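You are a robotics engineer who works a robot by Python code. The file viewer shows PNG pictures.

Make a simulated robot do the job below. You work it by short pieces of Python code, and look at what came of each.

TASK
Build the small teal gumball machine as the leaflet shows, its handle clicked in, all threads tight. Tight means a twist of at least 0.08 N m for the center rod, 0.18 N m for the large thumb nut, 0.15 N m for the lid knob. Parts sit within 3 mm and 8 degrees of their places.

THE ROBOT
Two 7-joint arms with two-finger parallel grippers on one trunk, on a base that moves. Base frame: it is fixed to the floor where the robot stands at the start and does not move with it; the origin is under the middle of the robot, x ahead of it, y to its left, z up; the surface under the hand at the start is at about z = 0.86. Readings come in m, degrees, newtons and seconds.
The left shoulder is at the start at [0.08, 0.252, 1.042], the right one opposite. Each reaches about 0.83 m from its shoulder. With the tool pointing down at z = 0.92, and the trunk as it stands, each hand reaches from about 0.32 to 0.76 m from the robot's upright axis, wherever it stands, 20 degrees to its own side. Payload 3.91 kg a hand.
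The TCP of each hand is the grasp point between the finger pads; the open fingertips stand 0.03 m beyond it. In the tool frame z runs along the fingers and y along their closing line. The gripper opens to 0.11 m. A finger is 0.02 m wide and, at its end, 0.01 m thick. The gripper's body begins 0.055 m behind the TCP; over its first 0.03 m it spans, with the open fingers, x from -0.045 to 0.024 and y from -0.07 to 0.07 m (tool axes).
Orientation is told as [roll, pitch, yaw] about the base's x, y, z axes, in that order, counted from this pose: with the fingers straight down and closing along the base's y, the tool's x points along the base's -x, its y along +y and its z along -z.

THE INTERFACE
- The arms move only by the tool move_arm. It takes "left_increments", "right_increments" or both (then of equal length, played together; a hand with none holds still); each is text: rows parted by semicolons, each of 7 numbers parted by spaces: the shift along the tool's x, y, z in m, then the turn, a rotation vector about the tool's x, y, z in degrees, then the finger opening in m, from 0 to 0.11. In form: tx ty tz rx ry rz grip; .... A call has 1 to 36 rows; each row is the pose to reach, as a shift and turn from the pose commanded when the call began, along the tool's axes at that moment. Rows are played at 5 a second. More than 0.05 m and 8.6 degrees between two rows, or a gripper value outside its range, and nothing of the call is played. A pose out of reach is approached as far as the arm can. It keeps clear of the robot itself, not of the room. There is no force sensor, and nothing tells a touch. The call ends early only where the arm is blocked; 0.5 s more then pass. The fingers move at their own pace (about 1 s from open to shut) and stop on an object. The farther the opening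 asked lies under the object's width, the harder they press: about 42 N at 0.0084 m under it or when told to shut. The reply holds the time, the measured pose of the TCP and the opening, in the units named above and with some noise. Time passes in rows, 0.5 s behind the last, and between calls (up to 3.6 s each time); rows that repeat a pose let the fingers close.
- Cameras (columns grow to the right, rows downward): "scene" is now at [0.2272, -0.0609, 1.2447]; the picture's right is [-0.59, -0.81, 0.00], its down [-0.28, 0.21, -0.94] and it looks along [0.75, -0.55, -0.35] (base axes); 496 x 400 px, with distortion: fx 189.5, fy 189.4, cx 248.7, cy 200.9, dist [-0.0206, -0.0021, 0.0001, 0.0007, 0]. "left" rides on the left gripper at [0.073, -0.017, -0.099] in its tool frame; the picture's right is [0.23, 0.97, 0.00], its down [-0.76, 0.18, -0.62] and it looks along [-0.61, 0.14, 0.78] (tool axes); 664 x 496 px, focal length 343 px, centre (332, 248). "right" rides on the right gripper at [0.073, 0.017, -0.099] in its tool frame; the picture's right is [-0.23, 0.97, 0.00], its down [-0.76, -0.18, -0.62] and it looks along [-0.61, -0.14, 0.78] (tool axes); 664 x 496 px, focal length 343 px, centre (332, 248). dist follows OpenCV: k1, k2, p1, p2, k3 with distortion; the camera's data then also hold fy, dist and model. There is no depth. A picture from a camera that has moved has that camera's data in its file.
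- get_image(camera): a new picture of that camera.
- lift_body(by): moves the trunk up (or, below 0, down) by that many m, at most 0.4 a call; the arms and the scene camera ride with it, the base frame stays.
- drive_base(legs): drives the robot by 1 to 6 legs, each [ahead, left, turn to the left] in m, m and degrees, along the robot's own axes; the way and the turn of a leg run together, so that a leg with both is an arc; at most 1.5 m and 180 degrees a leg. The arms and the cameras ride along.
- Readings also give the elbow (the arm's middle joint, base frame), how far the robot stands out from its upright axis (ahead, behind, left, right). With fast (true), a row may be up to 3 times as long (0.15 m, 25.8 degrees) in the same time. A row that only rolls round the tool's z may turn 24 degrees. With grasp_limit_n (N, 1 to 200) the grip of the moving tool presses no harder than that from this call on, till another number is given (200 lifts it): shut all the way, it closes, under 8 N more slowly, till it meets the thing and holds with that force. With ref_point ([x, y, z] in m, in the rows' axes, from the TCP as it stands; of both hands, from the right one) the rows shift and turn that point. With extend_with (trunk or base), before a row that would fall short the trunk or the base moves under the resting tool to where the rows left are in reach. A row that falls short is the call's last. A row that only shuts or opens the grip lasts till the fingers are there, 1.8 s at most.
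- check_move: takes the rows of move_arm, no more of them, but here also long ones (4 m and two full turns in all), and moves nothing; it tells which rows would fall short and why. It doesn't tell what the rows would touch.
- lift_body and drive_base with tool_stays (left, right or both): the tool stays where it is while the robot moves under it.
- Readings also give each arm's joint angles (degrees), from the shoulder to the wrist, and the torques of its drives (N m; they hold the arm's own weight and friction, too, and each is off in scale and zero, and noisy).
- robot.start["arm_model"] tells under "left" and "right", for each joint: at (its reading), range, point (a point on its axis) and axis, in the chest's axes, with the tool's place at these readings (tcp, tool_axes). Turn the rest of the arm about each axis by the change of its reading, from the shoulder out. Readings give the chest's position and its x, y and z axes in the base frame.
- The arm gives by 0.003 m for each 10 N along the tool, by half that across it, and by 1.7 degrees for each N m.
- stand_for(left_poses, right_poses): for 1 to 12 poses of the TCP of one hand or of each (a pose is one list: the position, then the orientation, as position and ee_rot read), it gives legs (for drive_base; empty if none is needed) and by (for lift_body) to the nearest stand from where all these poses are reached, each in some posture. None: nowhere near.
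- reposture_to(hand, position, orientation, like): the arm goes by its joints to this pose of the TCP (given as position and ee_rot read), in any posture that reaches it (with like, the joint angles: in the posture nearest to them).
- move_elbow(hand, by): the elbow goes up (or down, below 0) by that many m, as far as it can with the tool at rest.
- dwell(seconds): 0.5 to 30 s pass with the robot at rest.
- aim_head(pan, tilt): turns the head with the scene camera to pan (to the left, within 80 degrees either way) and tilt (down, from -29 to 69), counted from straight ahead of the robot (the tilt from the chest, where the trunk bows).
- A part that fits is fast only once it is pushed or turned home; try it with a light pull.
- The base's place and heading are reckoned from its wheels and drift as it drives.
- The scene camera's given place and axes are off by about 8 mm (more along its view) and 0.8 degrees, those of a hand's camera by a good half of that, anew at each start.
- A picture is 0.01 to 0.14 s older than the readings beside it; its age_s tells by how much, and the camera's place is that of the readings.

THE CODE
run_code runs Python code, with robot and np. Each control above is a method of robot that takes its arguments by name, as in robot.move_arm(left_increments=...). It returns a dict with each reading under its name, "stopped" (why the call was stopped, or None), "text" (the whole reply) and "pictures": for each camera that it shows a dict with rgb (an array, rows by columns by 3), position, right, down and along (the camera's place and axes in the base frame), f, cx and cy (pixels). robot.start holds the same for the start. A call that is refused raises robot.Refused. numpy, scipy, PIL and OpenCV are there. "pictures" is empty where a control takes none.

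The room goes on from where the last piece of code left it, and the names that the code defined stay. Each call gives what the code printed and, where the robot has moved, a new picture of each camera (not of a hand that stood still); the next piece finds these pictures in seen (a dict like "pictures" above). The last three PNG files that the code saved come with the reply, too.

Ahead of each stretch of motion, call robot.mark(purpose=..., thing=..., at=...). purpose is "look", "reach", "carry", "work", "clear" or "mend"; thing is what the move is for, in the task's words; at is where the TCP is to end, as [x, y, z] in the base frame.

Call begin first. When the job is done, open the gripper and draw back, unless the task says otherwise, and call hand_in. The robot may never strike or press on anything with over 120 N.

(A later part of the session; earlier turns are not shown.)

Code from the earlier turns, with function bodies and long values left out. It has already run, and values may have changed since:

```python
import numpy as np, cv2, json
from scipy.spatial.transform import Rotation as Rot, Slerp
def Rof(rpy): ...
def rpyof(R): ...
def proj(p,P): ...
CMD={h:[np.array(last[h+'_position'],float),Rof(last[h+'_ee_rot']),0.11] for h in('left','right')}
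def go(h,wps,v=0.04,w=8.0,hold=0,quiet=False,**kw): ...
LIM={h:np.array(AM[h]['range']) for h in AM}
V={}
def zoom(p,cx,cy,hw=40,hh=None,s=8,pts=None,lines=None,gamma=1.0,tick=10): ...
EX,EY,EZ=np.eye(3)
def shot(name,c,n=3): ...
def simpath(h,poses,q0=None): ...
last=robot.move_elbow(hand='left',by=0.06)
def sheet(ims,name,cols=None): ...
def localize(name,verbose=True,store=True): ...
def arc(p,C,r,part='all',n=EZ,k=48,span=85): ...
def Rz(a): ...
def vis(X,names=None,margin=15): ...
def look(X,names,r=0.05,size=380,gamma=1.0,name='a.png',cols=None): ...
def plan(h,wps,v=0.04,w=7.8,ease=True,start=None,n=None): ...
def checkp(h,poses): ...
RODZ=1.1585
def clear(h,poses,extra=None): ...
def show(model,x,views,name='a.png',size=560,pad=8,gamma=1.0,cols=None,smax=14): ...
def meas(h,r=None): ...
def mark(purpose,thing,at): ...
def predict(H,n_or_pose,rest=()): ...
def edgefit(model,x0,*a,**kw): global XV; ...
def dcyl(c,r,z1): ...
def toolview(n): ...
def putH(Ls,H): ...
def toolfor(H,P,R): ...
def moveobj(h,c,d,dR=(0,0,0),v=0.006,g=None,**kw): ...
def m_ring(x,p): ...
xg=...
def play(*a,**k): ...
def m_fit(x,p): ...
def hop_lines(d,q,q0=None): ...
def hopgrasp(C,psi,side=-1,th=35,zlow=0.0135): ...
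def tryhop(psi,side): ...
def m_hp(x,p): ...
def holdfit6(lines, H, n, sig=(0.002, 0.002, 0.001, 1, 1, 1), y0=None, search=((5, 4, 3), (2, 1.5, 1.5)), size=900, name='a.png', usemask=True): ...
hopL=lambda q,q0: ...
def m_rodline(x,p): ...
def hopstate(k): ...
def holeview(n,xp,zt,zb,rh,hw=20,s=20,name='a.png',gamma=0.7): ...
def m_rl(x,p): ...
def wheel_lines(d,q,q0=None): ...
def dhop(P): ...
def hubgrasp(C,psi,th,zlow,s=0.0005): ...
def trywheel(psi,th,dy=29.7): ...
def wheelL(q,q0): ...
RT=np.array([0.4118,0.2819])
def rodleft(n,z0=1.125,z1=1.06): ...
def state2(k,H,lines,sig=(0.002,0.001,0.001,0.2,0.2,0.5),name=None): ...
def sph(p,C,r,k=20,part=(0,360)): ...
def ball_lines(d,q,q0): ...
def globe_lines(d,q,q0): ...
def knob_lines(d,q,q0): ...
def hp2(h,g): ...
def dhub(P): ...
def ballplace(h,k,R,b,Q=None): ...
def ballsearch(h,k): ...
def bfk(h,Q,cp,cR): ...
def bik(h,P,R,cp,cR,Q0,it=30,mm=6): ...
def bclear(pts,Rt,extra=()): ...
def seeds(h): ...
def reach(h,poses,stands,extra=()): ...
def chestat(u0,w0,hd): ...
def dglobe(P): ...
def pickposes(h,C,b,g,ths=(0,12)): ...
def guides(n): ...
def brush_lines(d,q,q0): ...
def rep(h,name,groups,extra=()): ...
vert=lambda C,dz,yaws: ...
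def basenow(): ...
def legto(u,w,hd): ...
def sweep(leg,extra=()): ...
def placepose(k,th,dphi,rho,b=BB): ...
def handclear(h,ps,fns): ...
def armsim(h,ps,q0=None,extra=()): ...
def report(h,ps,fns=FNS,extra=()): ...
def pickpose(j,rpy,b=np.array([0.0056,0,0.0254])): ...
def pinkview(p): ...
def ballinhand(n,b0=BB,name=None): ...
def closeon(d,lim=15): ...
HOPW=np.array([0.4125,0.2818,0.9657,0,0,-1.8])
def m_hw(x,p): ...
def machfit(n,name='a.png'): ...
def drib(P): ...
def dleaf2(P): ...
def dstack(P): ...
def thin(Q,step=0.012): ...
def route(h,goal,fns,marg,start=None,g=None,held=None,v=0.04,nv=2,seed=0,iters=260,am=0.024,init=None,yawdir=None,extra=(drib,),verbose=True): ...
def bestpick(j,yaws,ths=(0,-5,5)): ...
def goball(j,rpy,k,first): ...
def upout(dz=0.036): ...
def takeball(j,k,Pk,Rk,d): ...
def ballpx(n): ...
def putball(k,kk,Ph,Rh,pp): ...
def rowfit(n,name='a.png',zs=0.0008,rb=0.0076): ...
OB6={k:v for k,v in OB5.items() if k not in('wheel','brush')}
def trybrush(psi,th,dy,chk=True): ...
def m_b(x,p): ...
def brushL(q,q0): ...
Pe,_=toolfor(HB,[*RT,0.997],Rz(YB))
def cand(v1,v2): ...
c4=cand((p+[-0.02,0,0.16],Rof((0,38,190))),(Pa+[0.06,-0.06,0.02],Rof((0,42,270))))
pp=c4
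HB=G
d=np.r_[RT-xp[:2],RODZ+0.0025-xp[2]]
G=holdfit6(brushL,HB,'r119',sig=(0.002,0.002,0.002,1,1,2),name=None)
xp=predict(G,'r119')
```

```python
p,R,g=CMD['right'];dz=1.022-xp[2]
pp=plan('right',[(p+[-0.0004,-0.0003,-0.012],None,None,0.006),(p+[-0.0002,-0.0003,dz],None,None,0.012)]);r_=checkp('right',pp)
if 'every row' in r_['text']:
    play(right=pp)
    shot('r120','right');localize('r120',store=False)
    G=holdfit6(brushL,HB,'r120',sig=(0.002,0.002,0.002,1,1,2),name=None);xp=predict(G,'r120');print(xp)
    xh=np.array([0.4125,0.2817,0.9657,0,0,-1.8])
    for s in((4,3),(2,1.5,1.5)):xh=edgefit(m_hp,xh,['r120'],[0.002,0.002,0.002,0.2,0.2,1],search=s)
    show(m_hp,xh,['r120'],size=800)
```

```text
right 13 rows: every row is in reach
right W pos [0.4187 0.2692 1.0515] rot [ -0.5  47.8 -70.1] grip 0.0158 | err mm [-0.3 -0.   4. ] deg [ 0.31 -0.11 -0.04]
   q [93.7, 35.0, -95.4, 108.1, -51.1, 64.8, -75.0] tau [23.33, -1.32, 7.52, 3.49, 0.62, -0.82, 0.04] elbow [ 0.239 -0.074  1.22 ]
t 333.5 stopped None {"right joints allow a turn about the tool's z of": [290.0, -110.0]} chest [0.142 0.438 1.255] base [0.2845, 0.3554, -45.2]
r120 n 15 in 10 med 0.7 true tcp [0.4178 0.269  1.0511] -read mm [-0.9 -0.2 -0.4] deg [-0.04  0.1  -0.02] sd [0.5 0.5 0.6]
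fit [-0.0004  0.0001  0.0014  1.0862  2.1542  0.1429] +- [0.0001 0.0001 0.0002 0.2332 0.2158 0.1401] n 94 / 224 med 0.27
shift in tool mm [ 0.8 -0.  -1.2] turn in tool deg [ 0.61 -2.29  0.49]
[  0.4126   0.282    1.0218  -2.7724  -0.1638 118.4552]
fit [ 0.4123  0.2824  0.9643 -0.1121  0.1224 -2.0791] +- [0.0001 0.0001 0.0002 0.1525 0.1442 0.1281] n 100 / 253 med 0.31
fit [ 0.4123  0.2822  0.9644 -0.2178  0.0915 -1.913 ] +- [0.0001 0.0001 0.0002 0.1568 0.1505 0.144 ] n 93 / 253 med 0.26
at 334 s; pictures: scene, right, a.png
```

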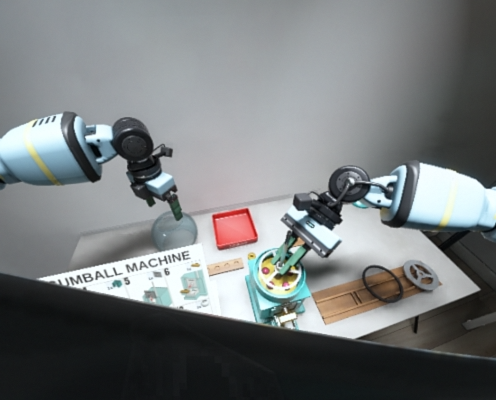

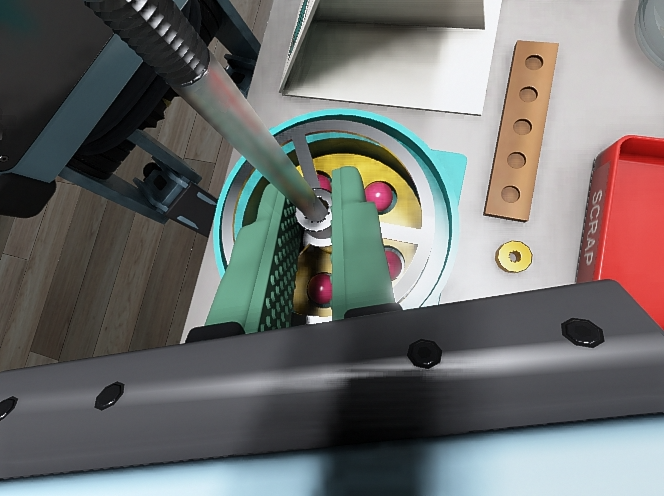

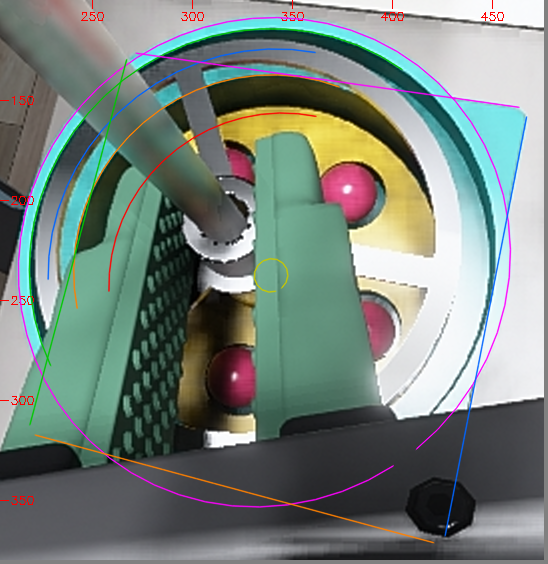

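```python
ims=[]
for n in ('r119','r120'):
    t=toolview(n);L=[proj(t,l) for l in putH(brushL(HB[1].T@(t['position']-HB[0]),HB[1].T@(t['position']-HB[0])),HB)]
    ims.append(zoom(V[n],330,220,112,108,4,lines=L))
sheet(ims,'a.png')
sheet([zoom(V['r120'],330,220,125,115,6)],'b.png')
```

```text
at 334 s; pictures: a.png, b.png
```

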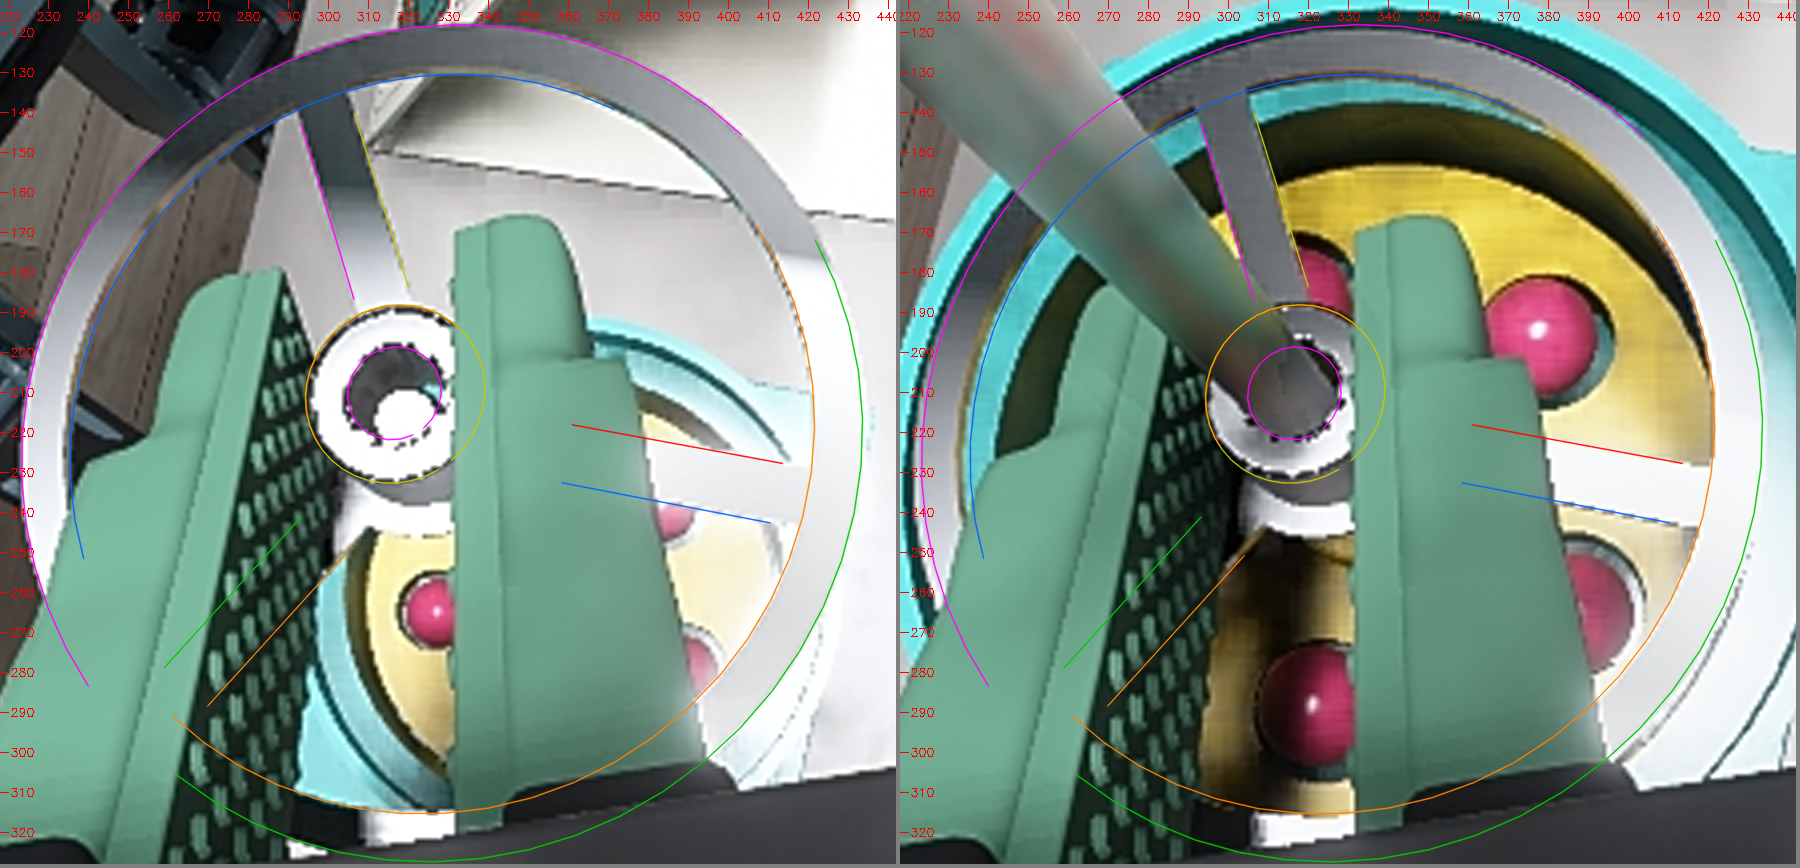

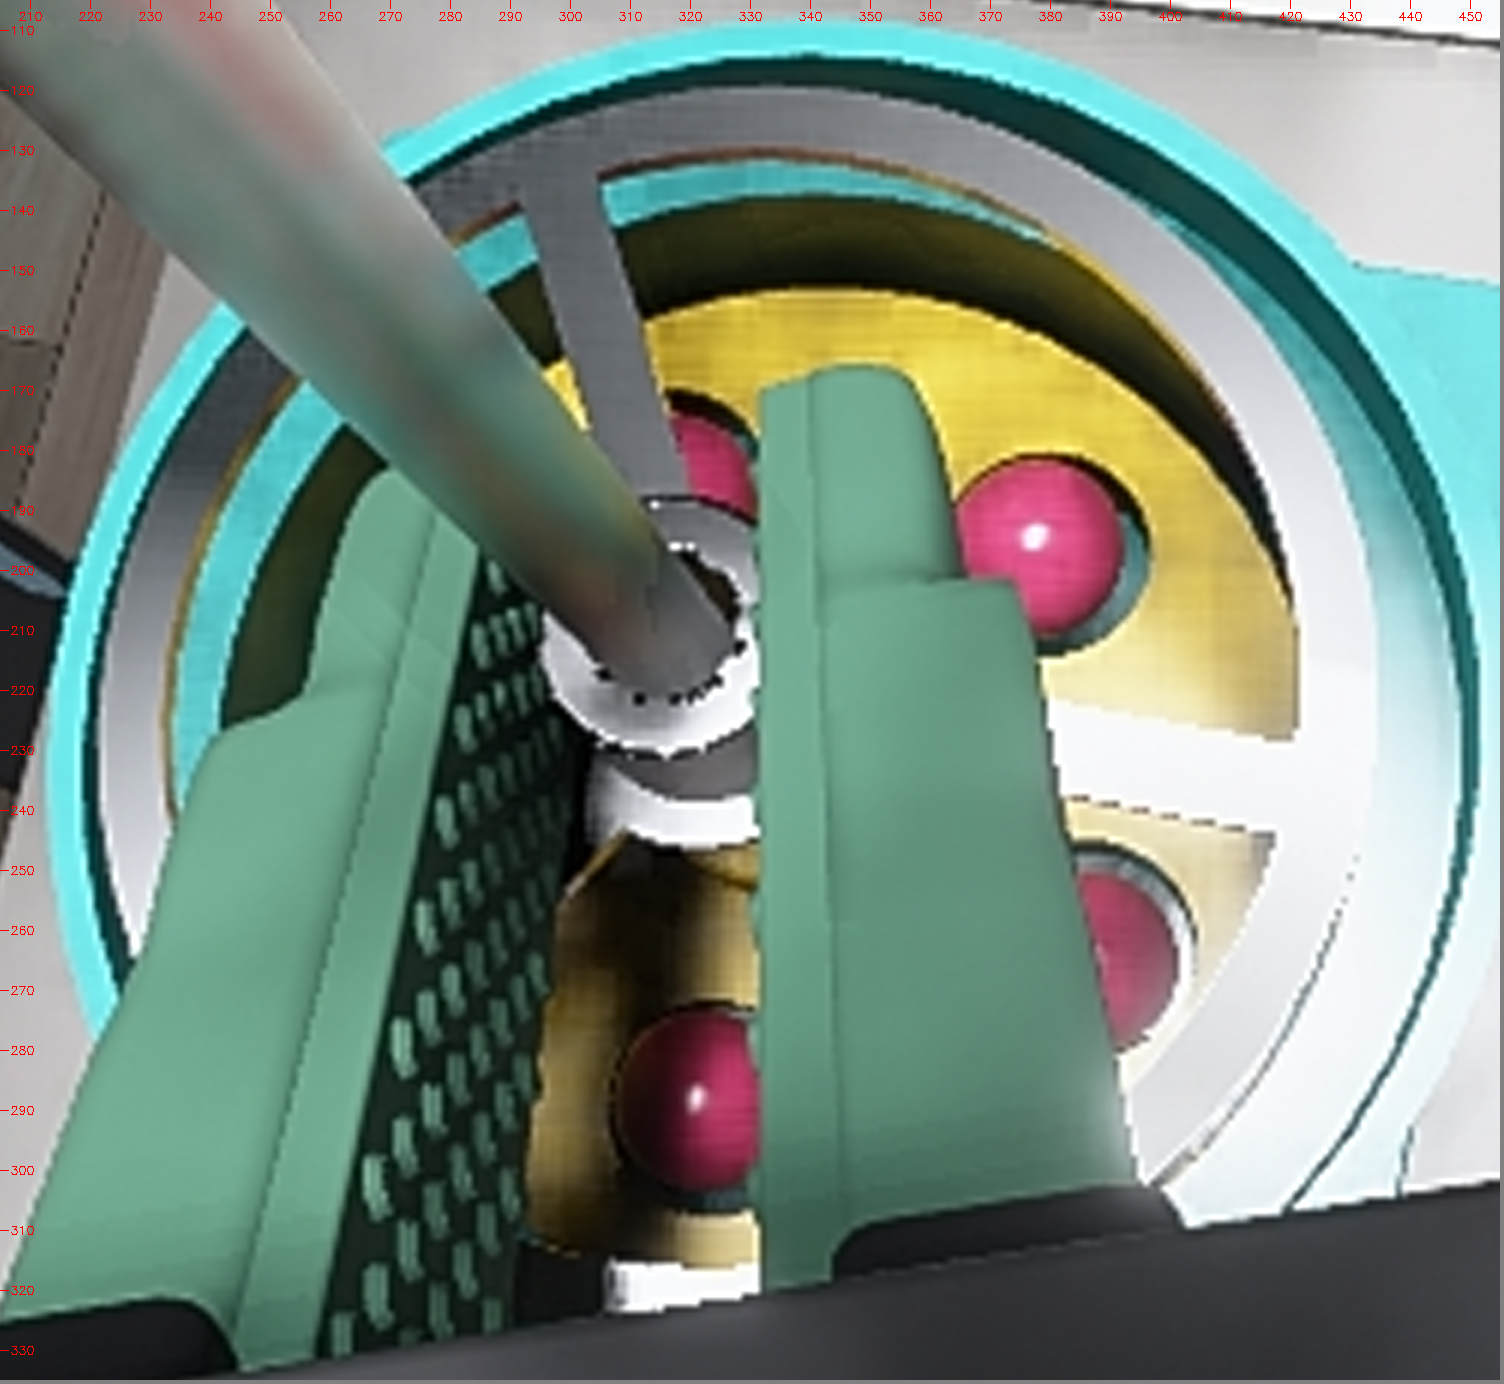

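```python
HB=G;p,R,g=CMD['right'];dz=0.9953-xp[2];A=Rot.from_rotvec([1.8,0.1,0],degrees=True).as_matrix();sh=(A-np.eye(3))@(meas('right')[0]-xp[:3]-[0,0,0.007])+[-0.0004,-0.0004,0]
pp=plan('right',[(p+sh+[0,0,dz+0.008],A@R,None,0.008),(p+sh+[0,0,dz],A@R,None,0.003)]);r_=checkp('right',pp)
if 'every row' in r_['text']:
    play(right=pp)
    shot('r121','right');localize('r121',store=False)
    G=holdfit6(brushL,HB,'r121',sig=(0.002,0.002,0.002,1,1,2),name='b.png');xp=predict(G,'r121');print(xp)
    xh=np.array([0.4125,0.2817,0.965,0,0,-1.8])
    for s in((4,3),(2,1.5,1.5)):xh=edgefit(m_hp,xh,['r121'],[0.002,0.002,0.002,0.2,0.2,1],search=s,verbose=False)
    print('hopper',xh,'brush over hub top mm',(xp[2]-xh[2]-0.011-0.0204)*1e3)
```

```text
right 7 rows: every row is in reach
right W pos [0.4174 0.2692 1.0271] rot [  0.5  49.8 -69.2] grip 0.0157 | err mm [-1.3  1.1  6.5] deg [ 0.61 -0.13  0.11]
   q [89.7, 35.2, -95.7, 106.4, -51.8, 63.8, -78.8] tau [20.26, -0.75, 5.95, 3.0, -0.09, -0.07, -0.06] elbow [ 0.233 -0.074  1.199]
t 335.0 stopped None {"right joints allow a turn about the tool's z of": [300.0, -100.0]} chest [0.142 0.438 1.255] base [0.2846, 0.3554, -45.2]
r121 n 16 in 5 med 1.27 true tcp [0.4172 0.2679 1.0266] -read mm [-0.3 -1.3 -0.5] deg [-0.13  0.04 -0.03] sd [0.5 0.5 0.6]
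fit [-0.0001  0.0001 -0.     -0.2742 -0.1403  0.0177] +- [0.0001 0.0001 0.0002 0.2062 0.218  0.1452] n 95 / 224 med 0.24
shift in tool mm [-0.1 -0.  -0. ] turn in tool deg [-0.15  0.18 -0.2 ]
[  0.4119   0.2818   0.9979  -0.4978  -0.3219 118.6044]
hopper [ 0.412   0.282   0.9656 -0.109   0.1234 -1.884 ] brush over hub top mm 0.9111656319091659
at 335 s; pictures: scene, right, b.png
```

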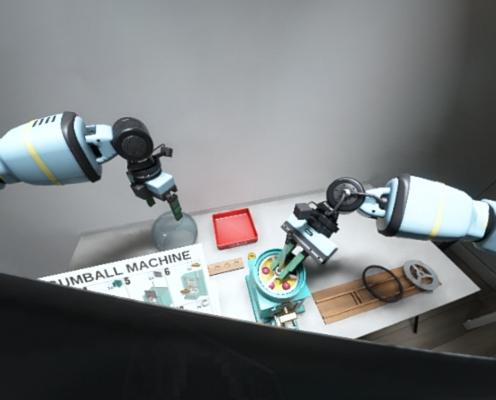

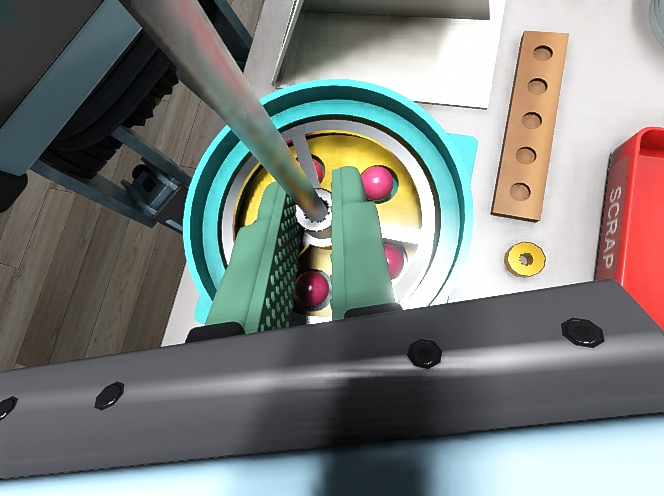

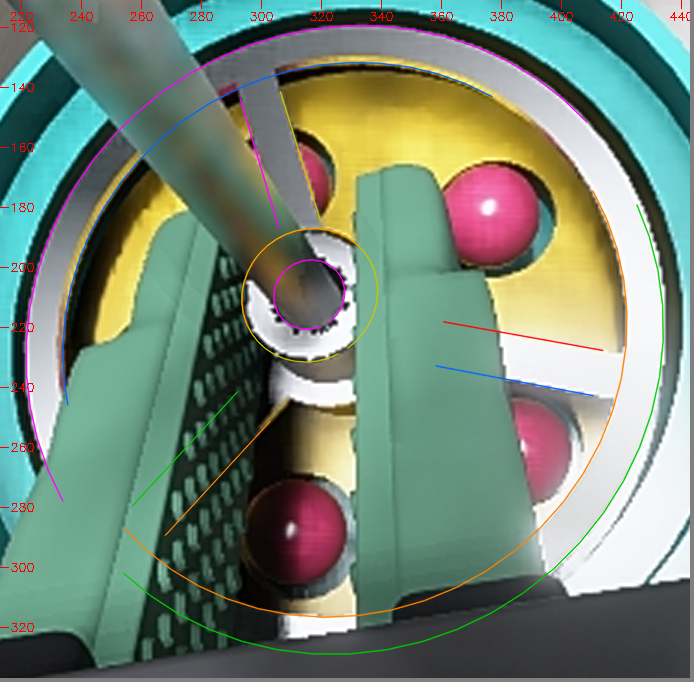

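```python
print(xg)
C=np.array([0.342,-0.10,0.872]);vv=vis(C);print([(float(a),b,c) for a,b,c in vv][:20])
look(C,[b for a,b,c in vv[:6]],r=0.14,size=600,name='a.png',cols=3);
C=np.array([0.335,-0.17,0.875]);vv=vis(C);print([(float(a),b,c) for a,b,c in vv][:20])
look(C,[b for a,b,c in vv[:8]],r=0.06,size=450,name='b.png',cols=4);
```

```text
[ 0.3486 -0.03    0.8716  0.0003 -0.0003  0.      0.0538  0.0468  0.0038]
[(0.34, 'r27', 36), (0.34, 'r33', 34), (0.55, 'l97', 68), (0.55, 'r32', 59), (0.56, 'l96', 66), (0.56, 'l98a', 65), (0.76, 'l71', 54), (0.76, 'l75', 54), (0.76, 'l76', 54), (0.76, 'l77', 54), (0.76, 'l78', 54), (0.76, 'l79', 54), (0.76, 'l80', 54), (0.76, 'l82', 54), (0.76, 'l86', 54), (0.76, 'l87', 54), (0.76, 'l88', 54), (0.76, 'l89', 54), (0.76, 'l90', 54), (0.76, 'l91', 54)]
[(0.36, 'r27', 41), (0.36, 'r33', 40), (0.61, 'l97', 71), (0.62, 'l96', 69), (0.62, 'l98a', 68), (0.81, 'l71', 57), (0.81, 'l75', 57), (0.81, 'l76', 57), (0.81, 'l77', 57), (0.81, 'l78', 57), (0.81, 'l79', 57), (0.81, 'l80', 57), (0.81, 'l82', 57), (0.81, 'l86', 57), (0.81, 'l87', 57), (0.81, 'l88', 57), (0.81, 'l89', 57), (0.81, 'l90', 57), (0.81, 'l91', 57), (0.87, 'l92', 59)]
at 335 s; pictures: a.png, b.png
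```

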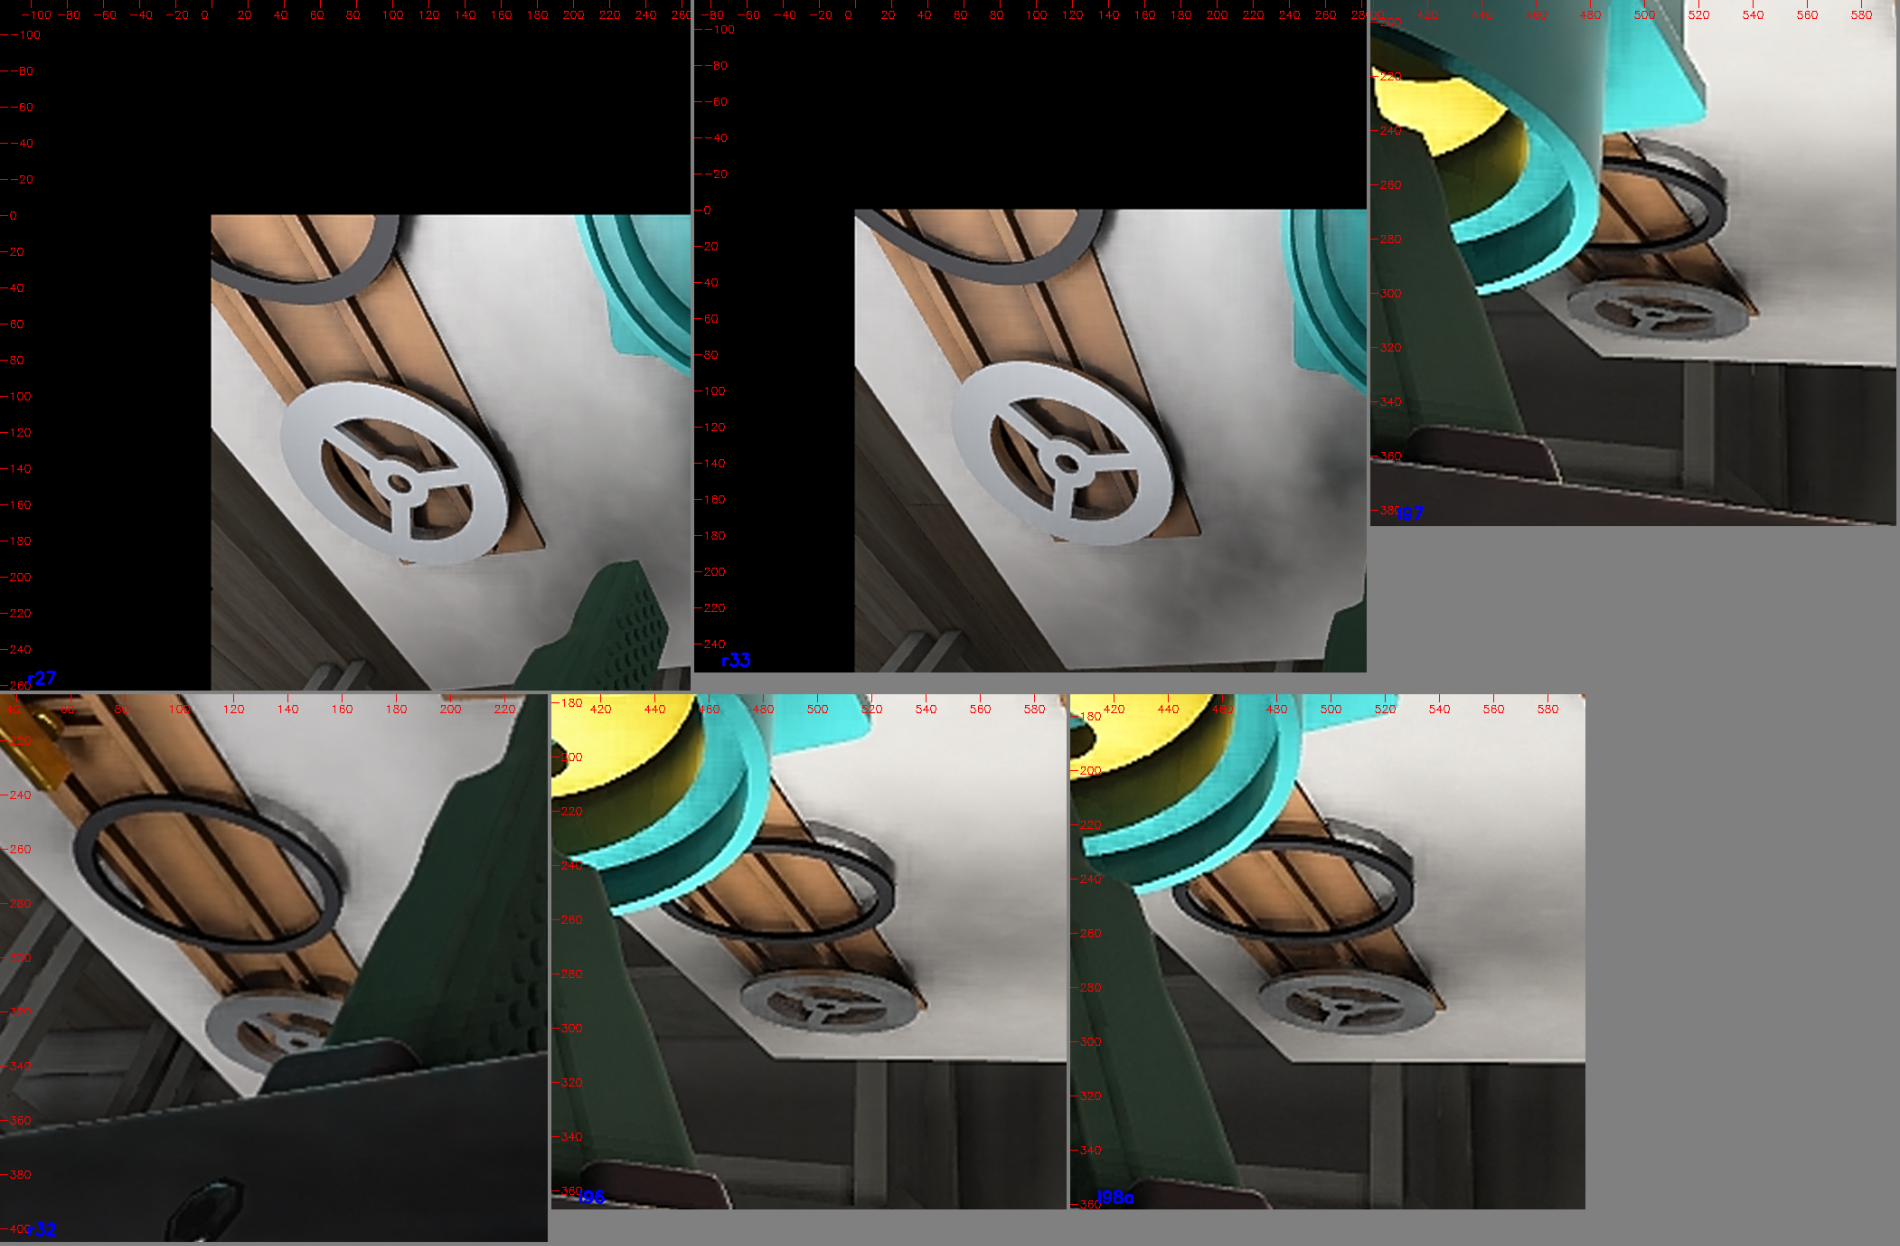

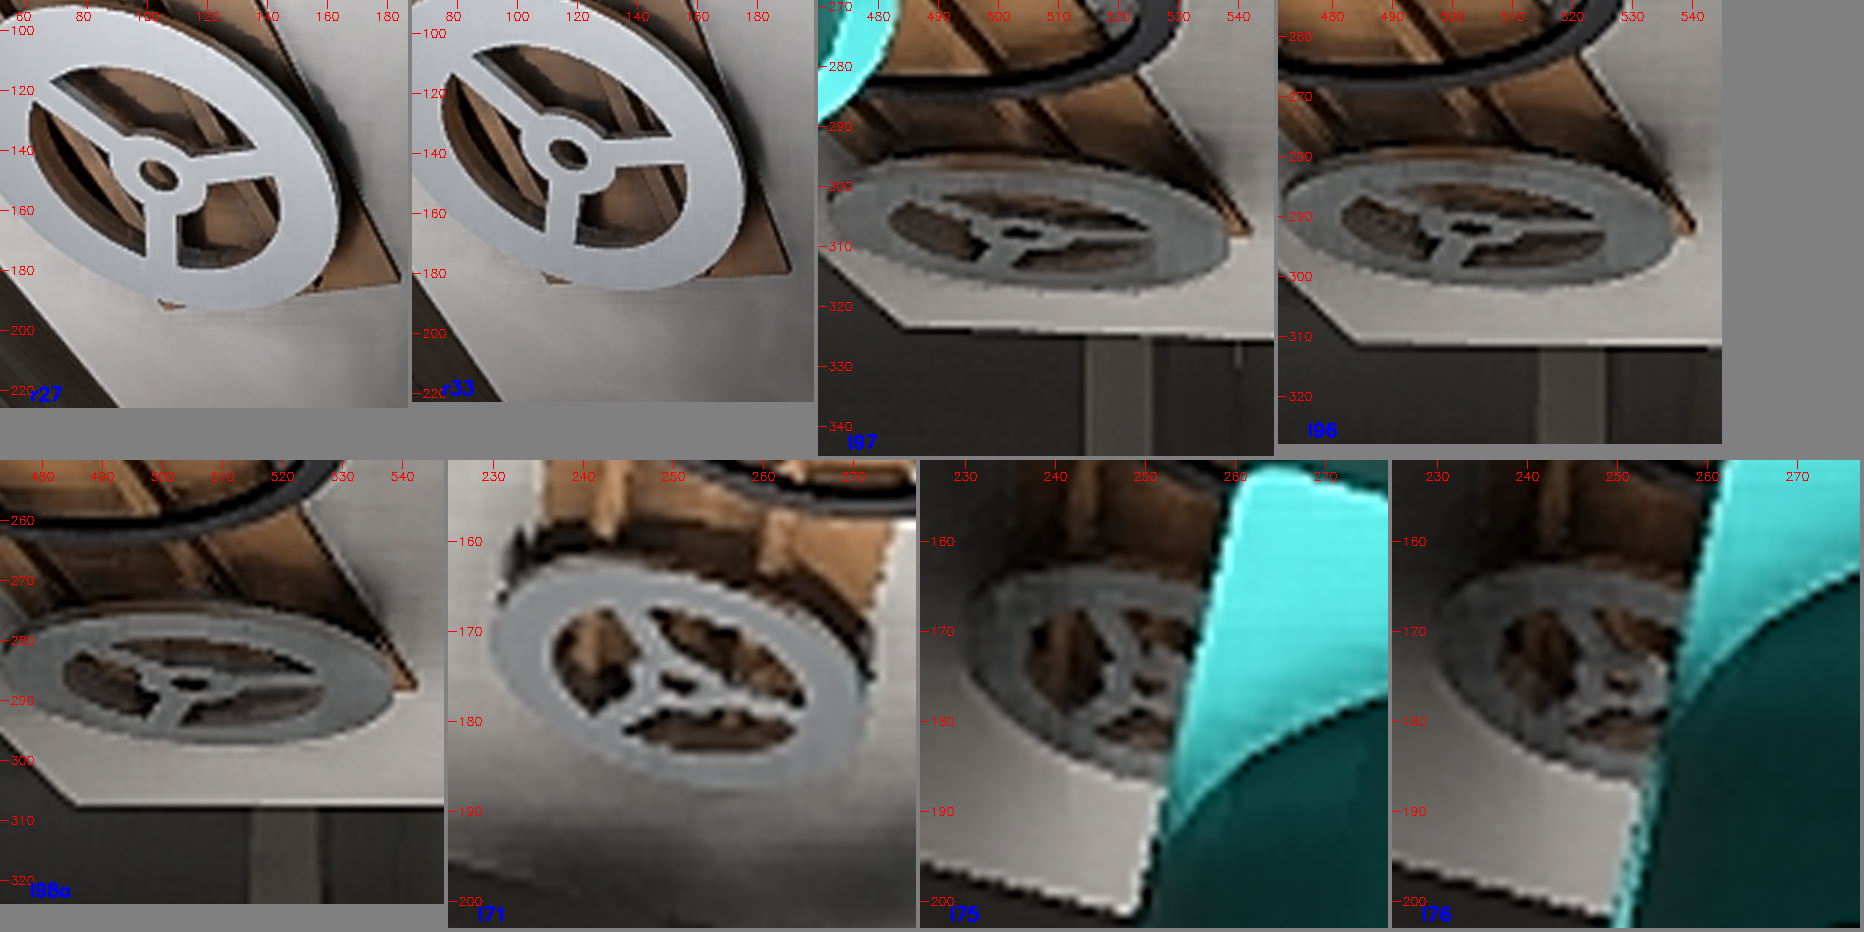

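```python
def gasgrasp(C,psi,th,zlow=-0.002):
    R=Rof((0,th,psi));e=Rz(psi)@[1,0,0]
    corner=np.array([C[0],C[1],C[2]+zlow])+0.0503*R[:,1]+0.0008*e
    return corner-R@[-0.01,0,0.03],R
def dbrush(P):return np.minimum(dcyl(RT,0.046,0.9992)(P),dcyl(RT,0.009,1.0125)(P))
OB6['tring']=dcyl((0.335,-0.17),0.05,0.886);OB6['brush']=dbrush
def gasplace(H,psi_turn,tilt,zfar=1.0005,push=0.0):
    """gasket pose: far side low"""
    Ry=Rz(psi_turn);n=Ry@PINCH;A=Rot.from_rotvec(np.cross(n,EZ)*tilt,degrees=True).as_matrix();C=np.r_[HOPW[:2],zfar+0.0538*np.sin(np.radians(tilt))]-push*n
    return toolfor(H,C,A@Ry),C
for psi,th,turn in[(270,35,0),(270,40,0),(270,40,15),(255,40,15),(285,40,0)]:
    Pk,Rk=gasgrasp(xg[:3],psi,th);H=(Rk.T@(xg[:3]-Pk),Rk.T);PINCH=Rk[:,1].copy()
    (Pe,Re),C=gasplace(H,turn,6.9);Pa,Ra=toolfor(H,[*RT,RODZ+0.015],Rz(turn))
    print('==',psi,th,turn,Pk.round(3),Pe.round(3),rpyof(Re).round(1));clear('right',[(Pk,Rk,0.02)],OB6);clear('right',plan('right',[(Pe+[0,0,0.03],Re,0.008),(Pe,Re,0.008)],start=(Pa,Ra,0.008),v=0.01),OB6)
    p,R,g=CMD['right']
    ps=plan('right',[(p+[0.01,-0.05,0.05],None,0.03),(Pk+[0,0,0.1],Rk,0.02),(Pk,Rk,0.02),(Pk+[0,0,0.15],Rk,0.0),(Pa+[0,-0.12,0],Ra,0),(Pa,Ra,0),(Pe,Re,0)],v=0.049,ease=False);o=simpath('right',ps);Q=np.array([a[0] for a in o]);m=np.minimum(Q-LIM['right'][:,0],LIM['right'][:,1]-Q)
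    print('err',max(a[1] for a in o).round(3),'margin',m.min(0).round(0),'j6',Q[::2,5].round(0));checkp('right',ps)
```

```text
== 270 35 0 [ 0.399 -0.04   0.9  ] [0.459 0.272 1.041] [  8.4  34.7 -85.2]
right clearances {'table-finger': (0.0096, 0)}
right clearances {'rod-finger': (0.0203, 14), 'hop-finger': (0.0013, 17), 'brush-finger': (0.01, 17), 'rod-body': (0.0177, 10), 'rod-cam': (0.0259, 17)}
err 0.0 margin [56. 56. 45. 29. 89. 32. 67.] j6 [70. 75. 77. 78. 70. 78. 82. 80. 79. 70. 59. 48.]
right 23 rows: every row is in reach
== 270 40 0 [ 0.399 -0.042  0.899] [0.459 0.269 1.04 ] [  9.   39.7 -84.2]
right clearances {'table-finger': (0.0096, 0), 'tring-body': (0.0274, 0)}
right clearances {'rod-finger': (0.0209, 17), 'hop-finger': (0.0013, 17), 'brush-finger': (0.01, 17), 'rod-body': (0.0254, 10), 'rod-cam': (0.0282, 17)}
err 0.0 margin [58. 58. 46. 30. 94. 31. 63.] j6 [70. 75. 78. 80. 73. 80. 83. 80. 78. 68. 57. 46.]
right 23 rows: every row is in reach
== 270 40 15 [ 0.399 -0.042  0.899] [0.461 0.282 1.04 ] [  9.   39.7 -69.2]
right clearances {'table-finger': (0.0096, 0), 'tring-body': (0.0274, 0)}
right clearances {'rod-finger': (0.0209, 17), 'hop-finger': (0.0012, 17), 'brush-finger': (0.01, 17), 'rod-body': (0.0255, 10), 'rod-cam': (0.0282, 17)}
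err 0.0 margin [ 60.  52.  49.  37. 103.  29.  64.] j6 [70. 75. 78. 80. 74. 78. 85. 85. 86. 81. 71. 61.]
right 24 rows: every row is in reach
== 255 40 15 [ 0.394 -0.055  0.899] [0.459 0.269 1.04 ] [  9.   39.7 -84.2]
right clearances {'table-finger': (0.0096, 0), 'tring-body': (0.027, 0)}
right clearances {'rod-finger': (0.0209, 17), 'hop-finger': (0.0013, 17), 'brush-finger': (0.01, 17), 'rod-body': (0.0254, 10), 'rod-cam': (0.0282, 17)}
err 0.0 margin [59. 58. 46. 30. 94. 38. 74.] j6 [70. 72. 72. 71. 65. 68. 76. 76. 77. 73. 63. 51.]
right 24 rows: every row is in reach
== 285 40 0 [ 0.4   -0.029  0.899] [0.461 0.282 1.04 ] [  9.   39.7 -69.2]
right clearances {'table-finger': (0.0096, 0), 'tring-body': (0.0289, 0)}
right clearances {'rod-finger': (0.0209, 17), 'hop-finger': (0.0012, 17), 'brush-finger': (0.01, 17), 'rod-body': (0.0255, 10), 'rod-cam': (0.0282, 17)}
err 0.0 margin [ 59.  52.  49.  37. 103.  22.  54.] j6 [70. 78. 84. 88. 82. 89. 91. 89. 86. 77. 66. 56.]
right 23 rows: every row is in reach
at 335 s; pictures: scene
```

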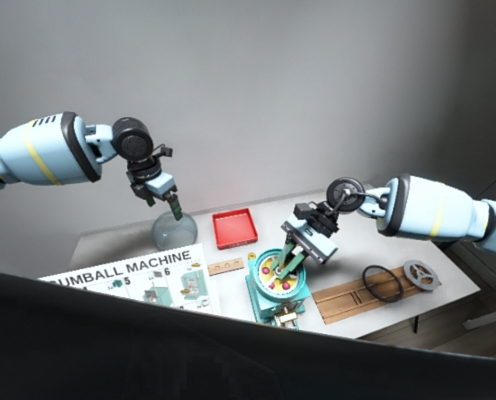

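```python
p,R,g=CMD['right'];e=Rz(291)@[1,0,0]
Pk,Rk=gasgrasp(xg[:3],275,38);HG0=(Rk.T@(xg[:3]-Pk),Rk.T);PINCH=Rk[:,1].copy()
st=(p+[0,0,0.0025],R,0.028)
p1=plan('right',[(p+[0,0,0.012],None,None,0.006),(p+[0,0,0.035]+0.004*e,None,None,0.015),(p+[0,0,0.045]+0.04*e,None,None,0.025)],start=st,ease=False)
p2=plan('right',[((0.42,0.12,1.05),Rof((0,44,284)),0.028),(Pk+[0,0.01,0.07],Rk,0.024),(Pk+[0,0,0.03],Rk,0.022,0.02)],start=p1[-1],v=0.04)
off=meas('right')[0]-p;clear('right',[(a+off,b,c) for a,b,c in p1[1:]+p2],OB6);r_=checkp('right',[st]+p1+p2)
if 'every row' in r_['text']:
    mark('clear','brush wheel',p1[-1][0])
    play(right=[(p+[0,0,0.0015],R,0.0),st],quiet=True);play(right=p1,quiet=True);shot('r122','right',1)
    mark('reach','black gasket',Pk);play(right=p2);shot('r123','right');localize('r122',store=False);localize('r123',store=False)
    x1=xg.copy()
    for s in((6,5,4,3),(2,1.5,1.5)):x1=edgefit(m_ring,x1,['r123'],[0.002,0.002,0.001,0.01,0.01,0.01,0.0002,0.0002,0.0002],search=s)
    show(m_ring,x1,['r123'],size=800)
    print('in command terms',((x1[:3]-xg[:3])-(V['r123'].get('ttool',V['r123']['tool'])[0]-CMD['right'][0]))*1e3)
    xb=np.array([*RT,0.997,0,0,118.4])
    for s in((3,),(2,1.5,1.5)):xb=edgefit(m_b,xb,['r122'],[0.002,0.002,0.002,1,1,2],search=s)
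    show(m_b,xb,['r122'],size=800,name='b.png',pad=30)
```

```text
right clearances {'rod-finger': (0.0091, 1), 'hop-finger': (0.0272, 0), 'brush-finger': (0.0054, 0), 'rod-cam': (0.0124, 0)}
right 17 rows: every row is in reach
right W pos [ 0.3985 -0.0323  0.9319] rot [ -0.2  38.3 -84.9] grip 0.0223 | err mm [-1.2  4.6  2.5] deg [0.29 0.18 0.21]
   q [85.1, 56.7, -98.6, 80.1, -55.1, 76.5, -107.7] tau [21.91, 4.03, 6.61, 3.16, 0.46, 0.13, 0.0] elbow [ 0.12  -0.124  1.195]
t 340.1 stopped None {"right joints allow a turn about the tool's z of": [290.0, -70.0]} chest [0.143 0.438 1.255] base [0.2846, 0.3554, -45.2]
r122 n 21 in 10 med 1.02 true tcp [0.4304 0.2291 1.0698] -read mm [-0.8 -0.1 -0.5] deg [-0.04  0.09 -0.01] sd [0.5 0.5 0.6]
r123 few landmarks 2
fit [ 0.3485 -0.0285  0.8718  0.0004 -0.0002  0.      0.0538  0.0468  0.0038] +- [0.0002 0.0001 0.0005 0.01   0.01   0.01   0.0001 0.0001 0.0002] n 95 / 134 med 0.16
fit [ 0.3485 -0.0285  0.8718  0.0005 -0.0001  0.      0.0538  0.0468  0.0038] +- [0.0002 0.0001 0.0005 0.01   0.01   0.01   0.0001 0.0001 0.0002] n 95 / 134 med 0.14
in command terms [ 1.0747 -3.105  -2.2726]
fit [  0.4116   0.2811   0.9985  -0.307   -0.2488 117.517 ] +- [0.0001 0.0001 0.0003 0.252  0.2498 0.1877] n 102 / 172 med 0.3
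fit [  0.4116   0.281    0.9987  -0.4475  -0.3882 117.5149] +- [0.0001 0.0001 0.0003 0.2752 0.2668 0.1968] n 103 / 172 med 0.28
at 340 s; pictures: scene, right, a.png, b.png
```

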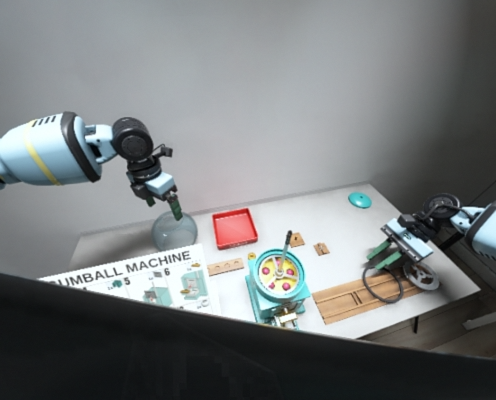

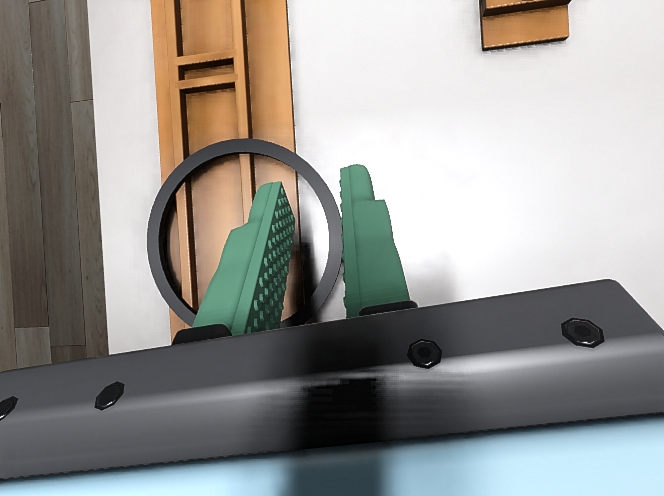

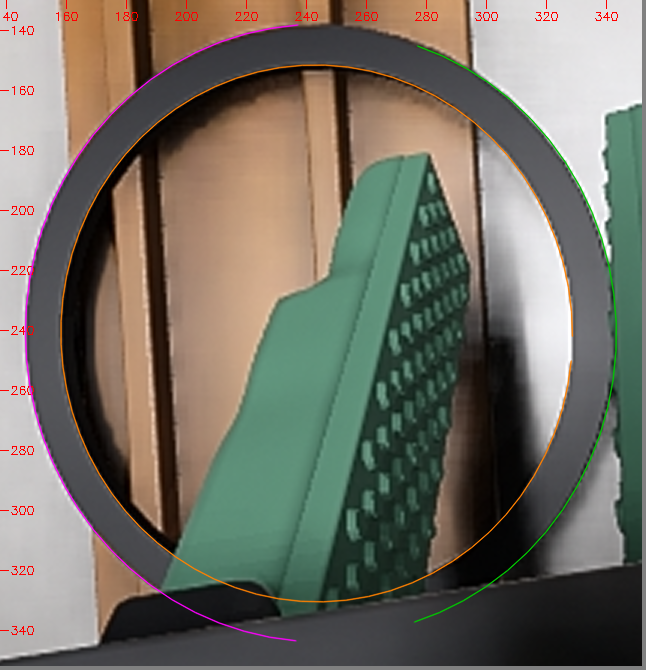

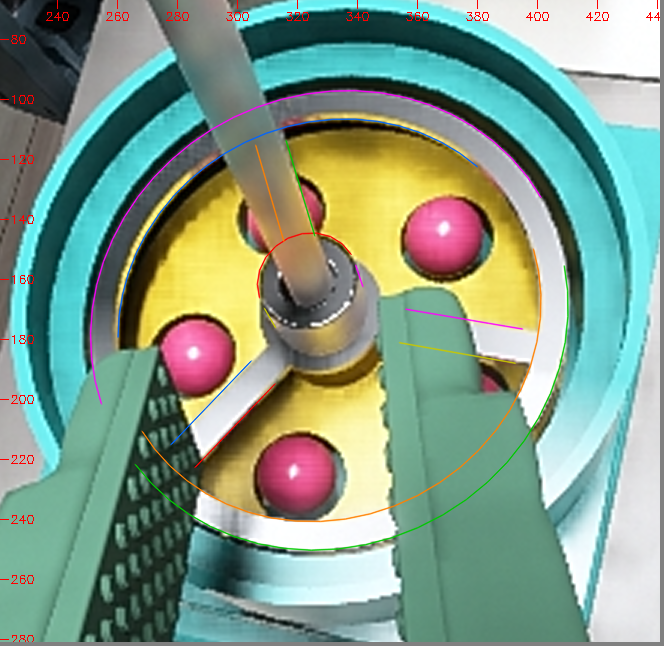

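```python
def gasL(q,q0):
    P={'position':q};c=lambda z:np.array([0,0,z])
    return [arc(P,c(0.0038),0.0538,'far',span=88,k=72),arc(P,c(0),0.0538,'near',span=70,k=72),arc(P,c(0.0038),0.0468,'near',span=85,k=48),arc(P,c(0),0.0468,'far',span=70,k=48)]
Pt=Pk+[0.001,-0.003,-0.0015]
go('right',[(Pt+[0,0,0.008],Rk,0.021,0.015),(Pt,Rk,0.019,0.005)])
shot('r124','right');G=holdfit6(gasL,HG0,'r124',sig=(0.002,0.002,0.002,0.2,0.2,0.001));print('gasket rel. to nominal, W mm',(Rk@(G[0]-HG0[0])*1e3).round(1))
```

```text
right W pos [ 0.3985 -0.0374  0.9007] rot [  0.3  38.2 -84.7] grip 0.0192 | err mm [-2.2  2.5  2.8] deg [ 0.22 -0.22  0.1 ]
   q [81.5, 54.7, -98.5, 76.0, -55.4, 74.5, -111.2] tau [22.68, 3.46, 6.62, 3.18, 0.51, 0.15, -0.08] elbow [ 0.126 -0.119  1.179]
t 341.3 stopped None {"right joints allow a turn about the tool's z of": [300.0, -60.0]} chest [0.143 0.438 1.255] base [0.2846, 0.3554, -45.2]
fit [ 0.0004  0.0005 -0.0004 -0.3059  0.1894 -0.    ] +- [0.0001 0.0001 0.0002 0.1476 0.1544 0.001 ] n 72 / 103 med 0.12
shift in tool mm [0.1 0.4 0.6] turn in tool deg [ 0.17 -0.29  0.13]
gasket rel. to nominal, W mm [ 0.4  0.5 -0.4]
at 341 s; pictures: scene, right, a.png
```

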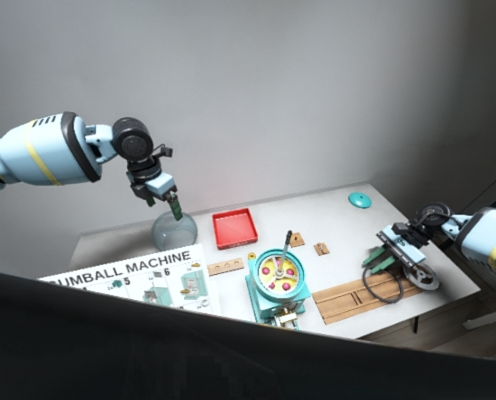

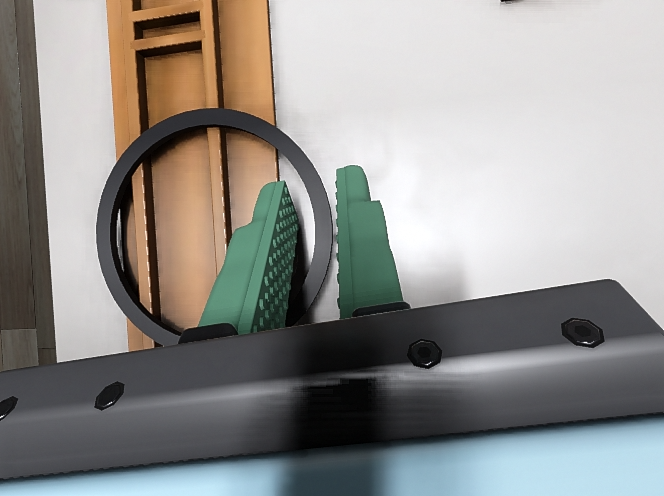

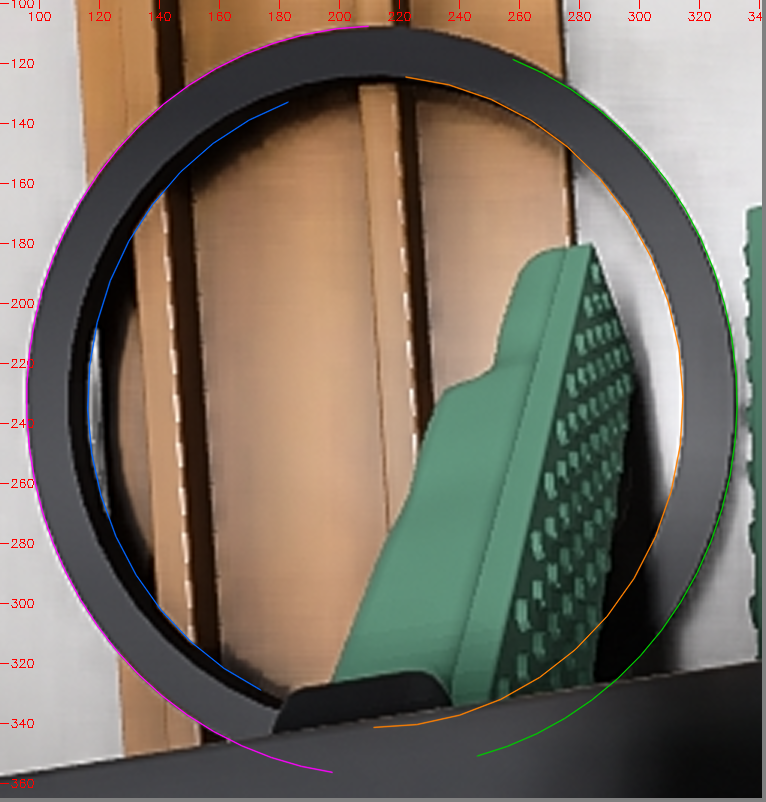

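```python
p,R,g=CMD['right'];p2=p+[0.0003,0.0003,-0.0004]
play(right=[(p2,R,0.014),(p2,R,0.013),(p2,R,0.0)],grasp_limit_n=60)
shot('r125','right');HG=holdfit6(gasL,G,'r125',sig=(0.002,0.002,0.002,1,1,0.001),name=None)
if 0.003<last['right_grip_width']<0.01:
    mark('carry','black gasket',gasplace(HG,0,6.9)[0][0])
    go('right',[(p2+[0,0,0.01],None,None,0.006),(p2+[0,0,0.03],None,None,0.015)],quiet=True)
    shot('r126','right');G=holdfit6(gasL,HG,'r126',sig=(0.002,0.002,0.002,1,1,0.001));print(last['right_grip_width'])
```

```text
right W pos [ 0.4001 -0.0376  0.8987] rot [  0.3  38.2 -84.7] grip 0.005 | err mm [-0.9  2.   1.2] deg [ 0.22 -0.22  0.1 ]
   q [81.4, 54.6, -98.5, 75.9, -55.4, 74.5, -111.3] tau [22.37, 3.99, 6.67, 2.55, 0.54, 0.25, -0.07] elbow [ 0.128 -0.116  1.179]
t 342.5 stopped None {"right joints allow a turn about the tool's z of": [300.0, -60.0]} chest [0.143 0.438 1.255] base [0.2846, 0.3554, -45.2]
fit [-0.0003  0.0028  0.0012  0.3234  0.2101  0.    ] +- [0.0002 0.0003 0.0003 0.3987 0.2962 0.001 ] n 53 / 103 med 0.12
shift in tool mm [ 3.  -0.   0.8] turn in tool deg [0.14 0.34 0.11]
fit [-0.0002  0.0002 -0.0001 -0.1918 -0.0893  0.    ] +- [0.0002 0.0003 0.0003 0.49   0.2821 0.001 ] n 59 / 103 med 0.12
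shift in tool mm [ 0.1 -0.1  0.2] turn in tool deg [-0.06 -0.2  -0.05]
0.005
at 344 s; pictures: scene, right, a.png
```

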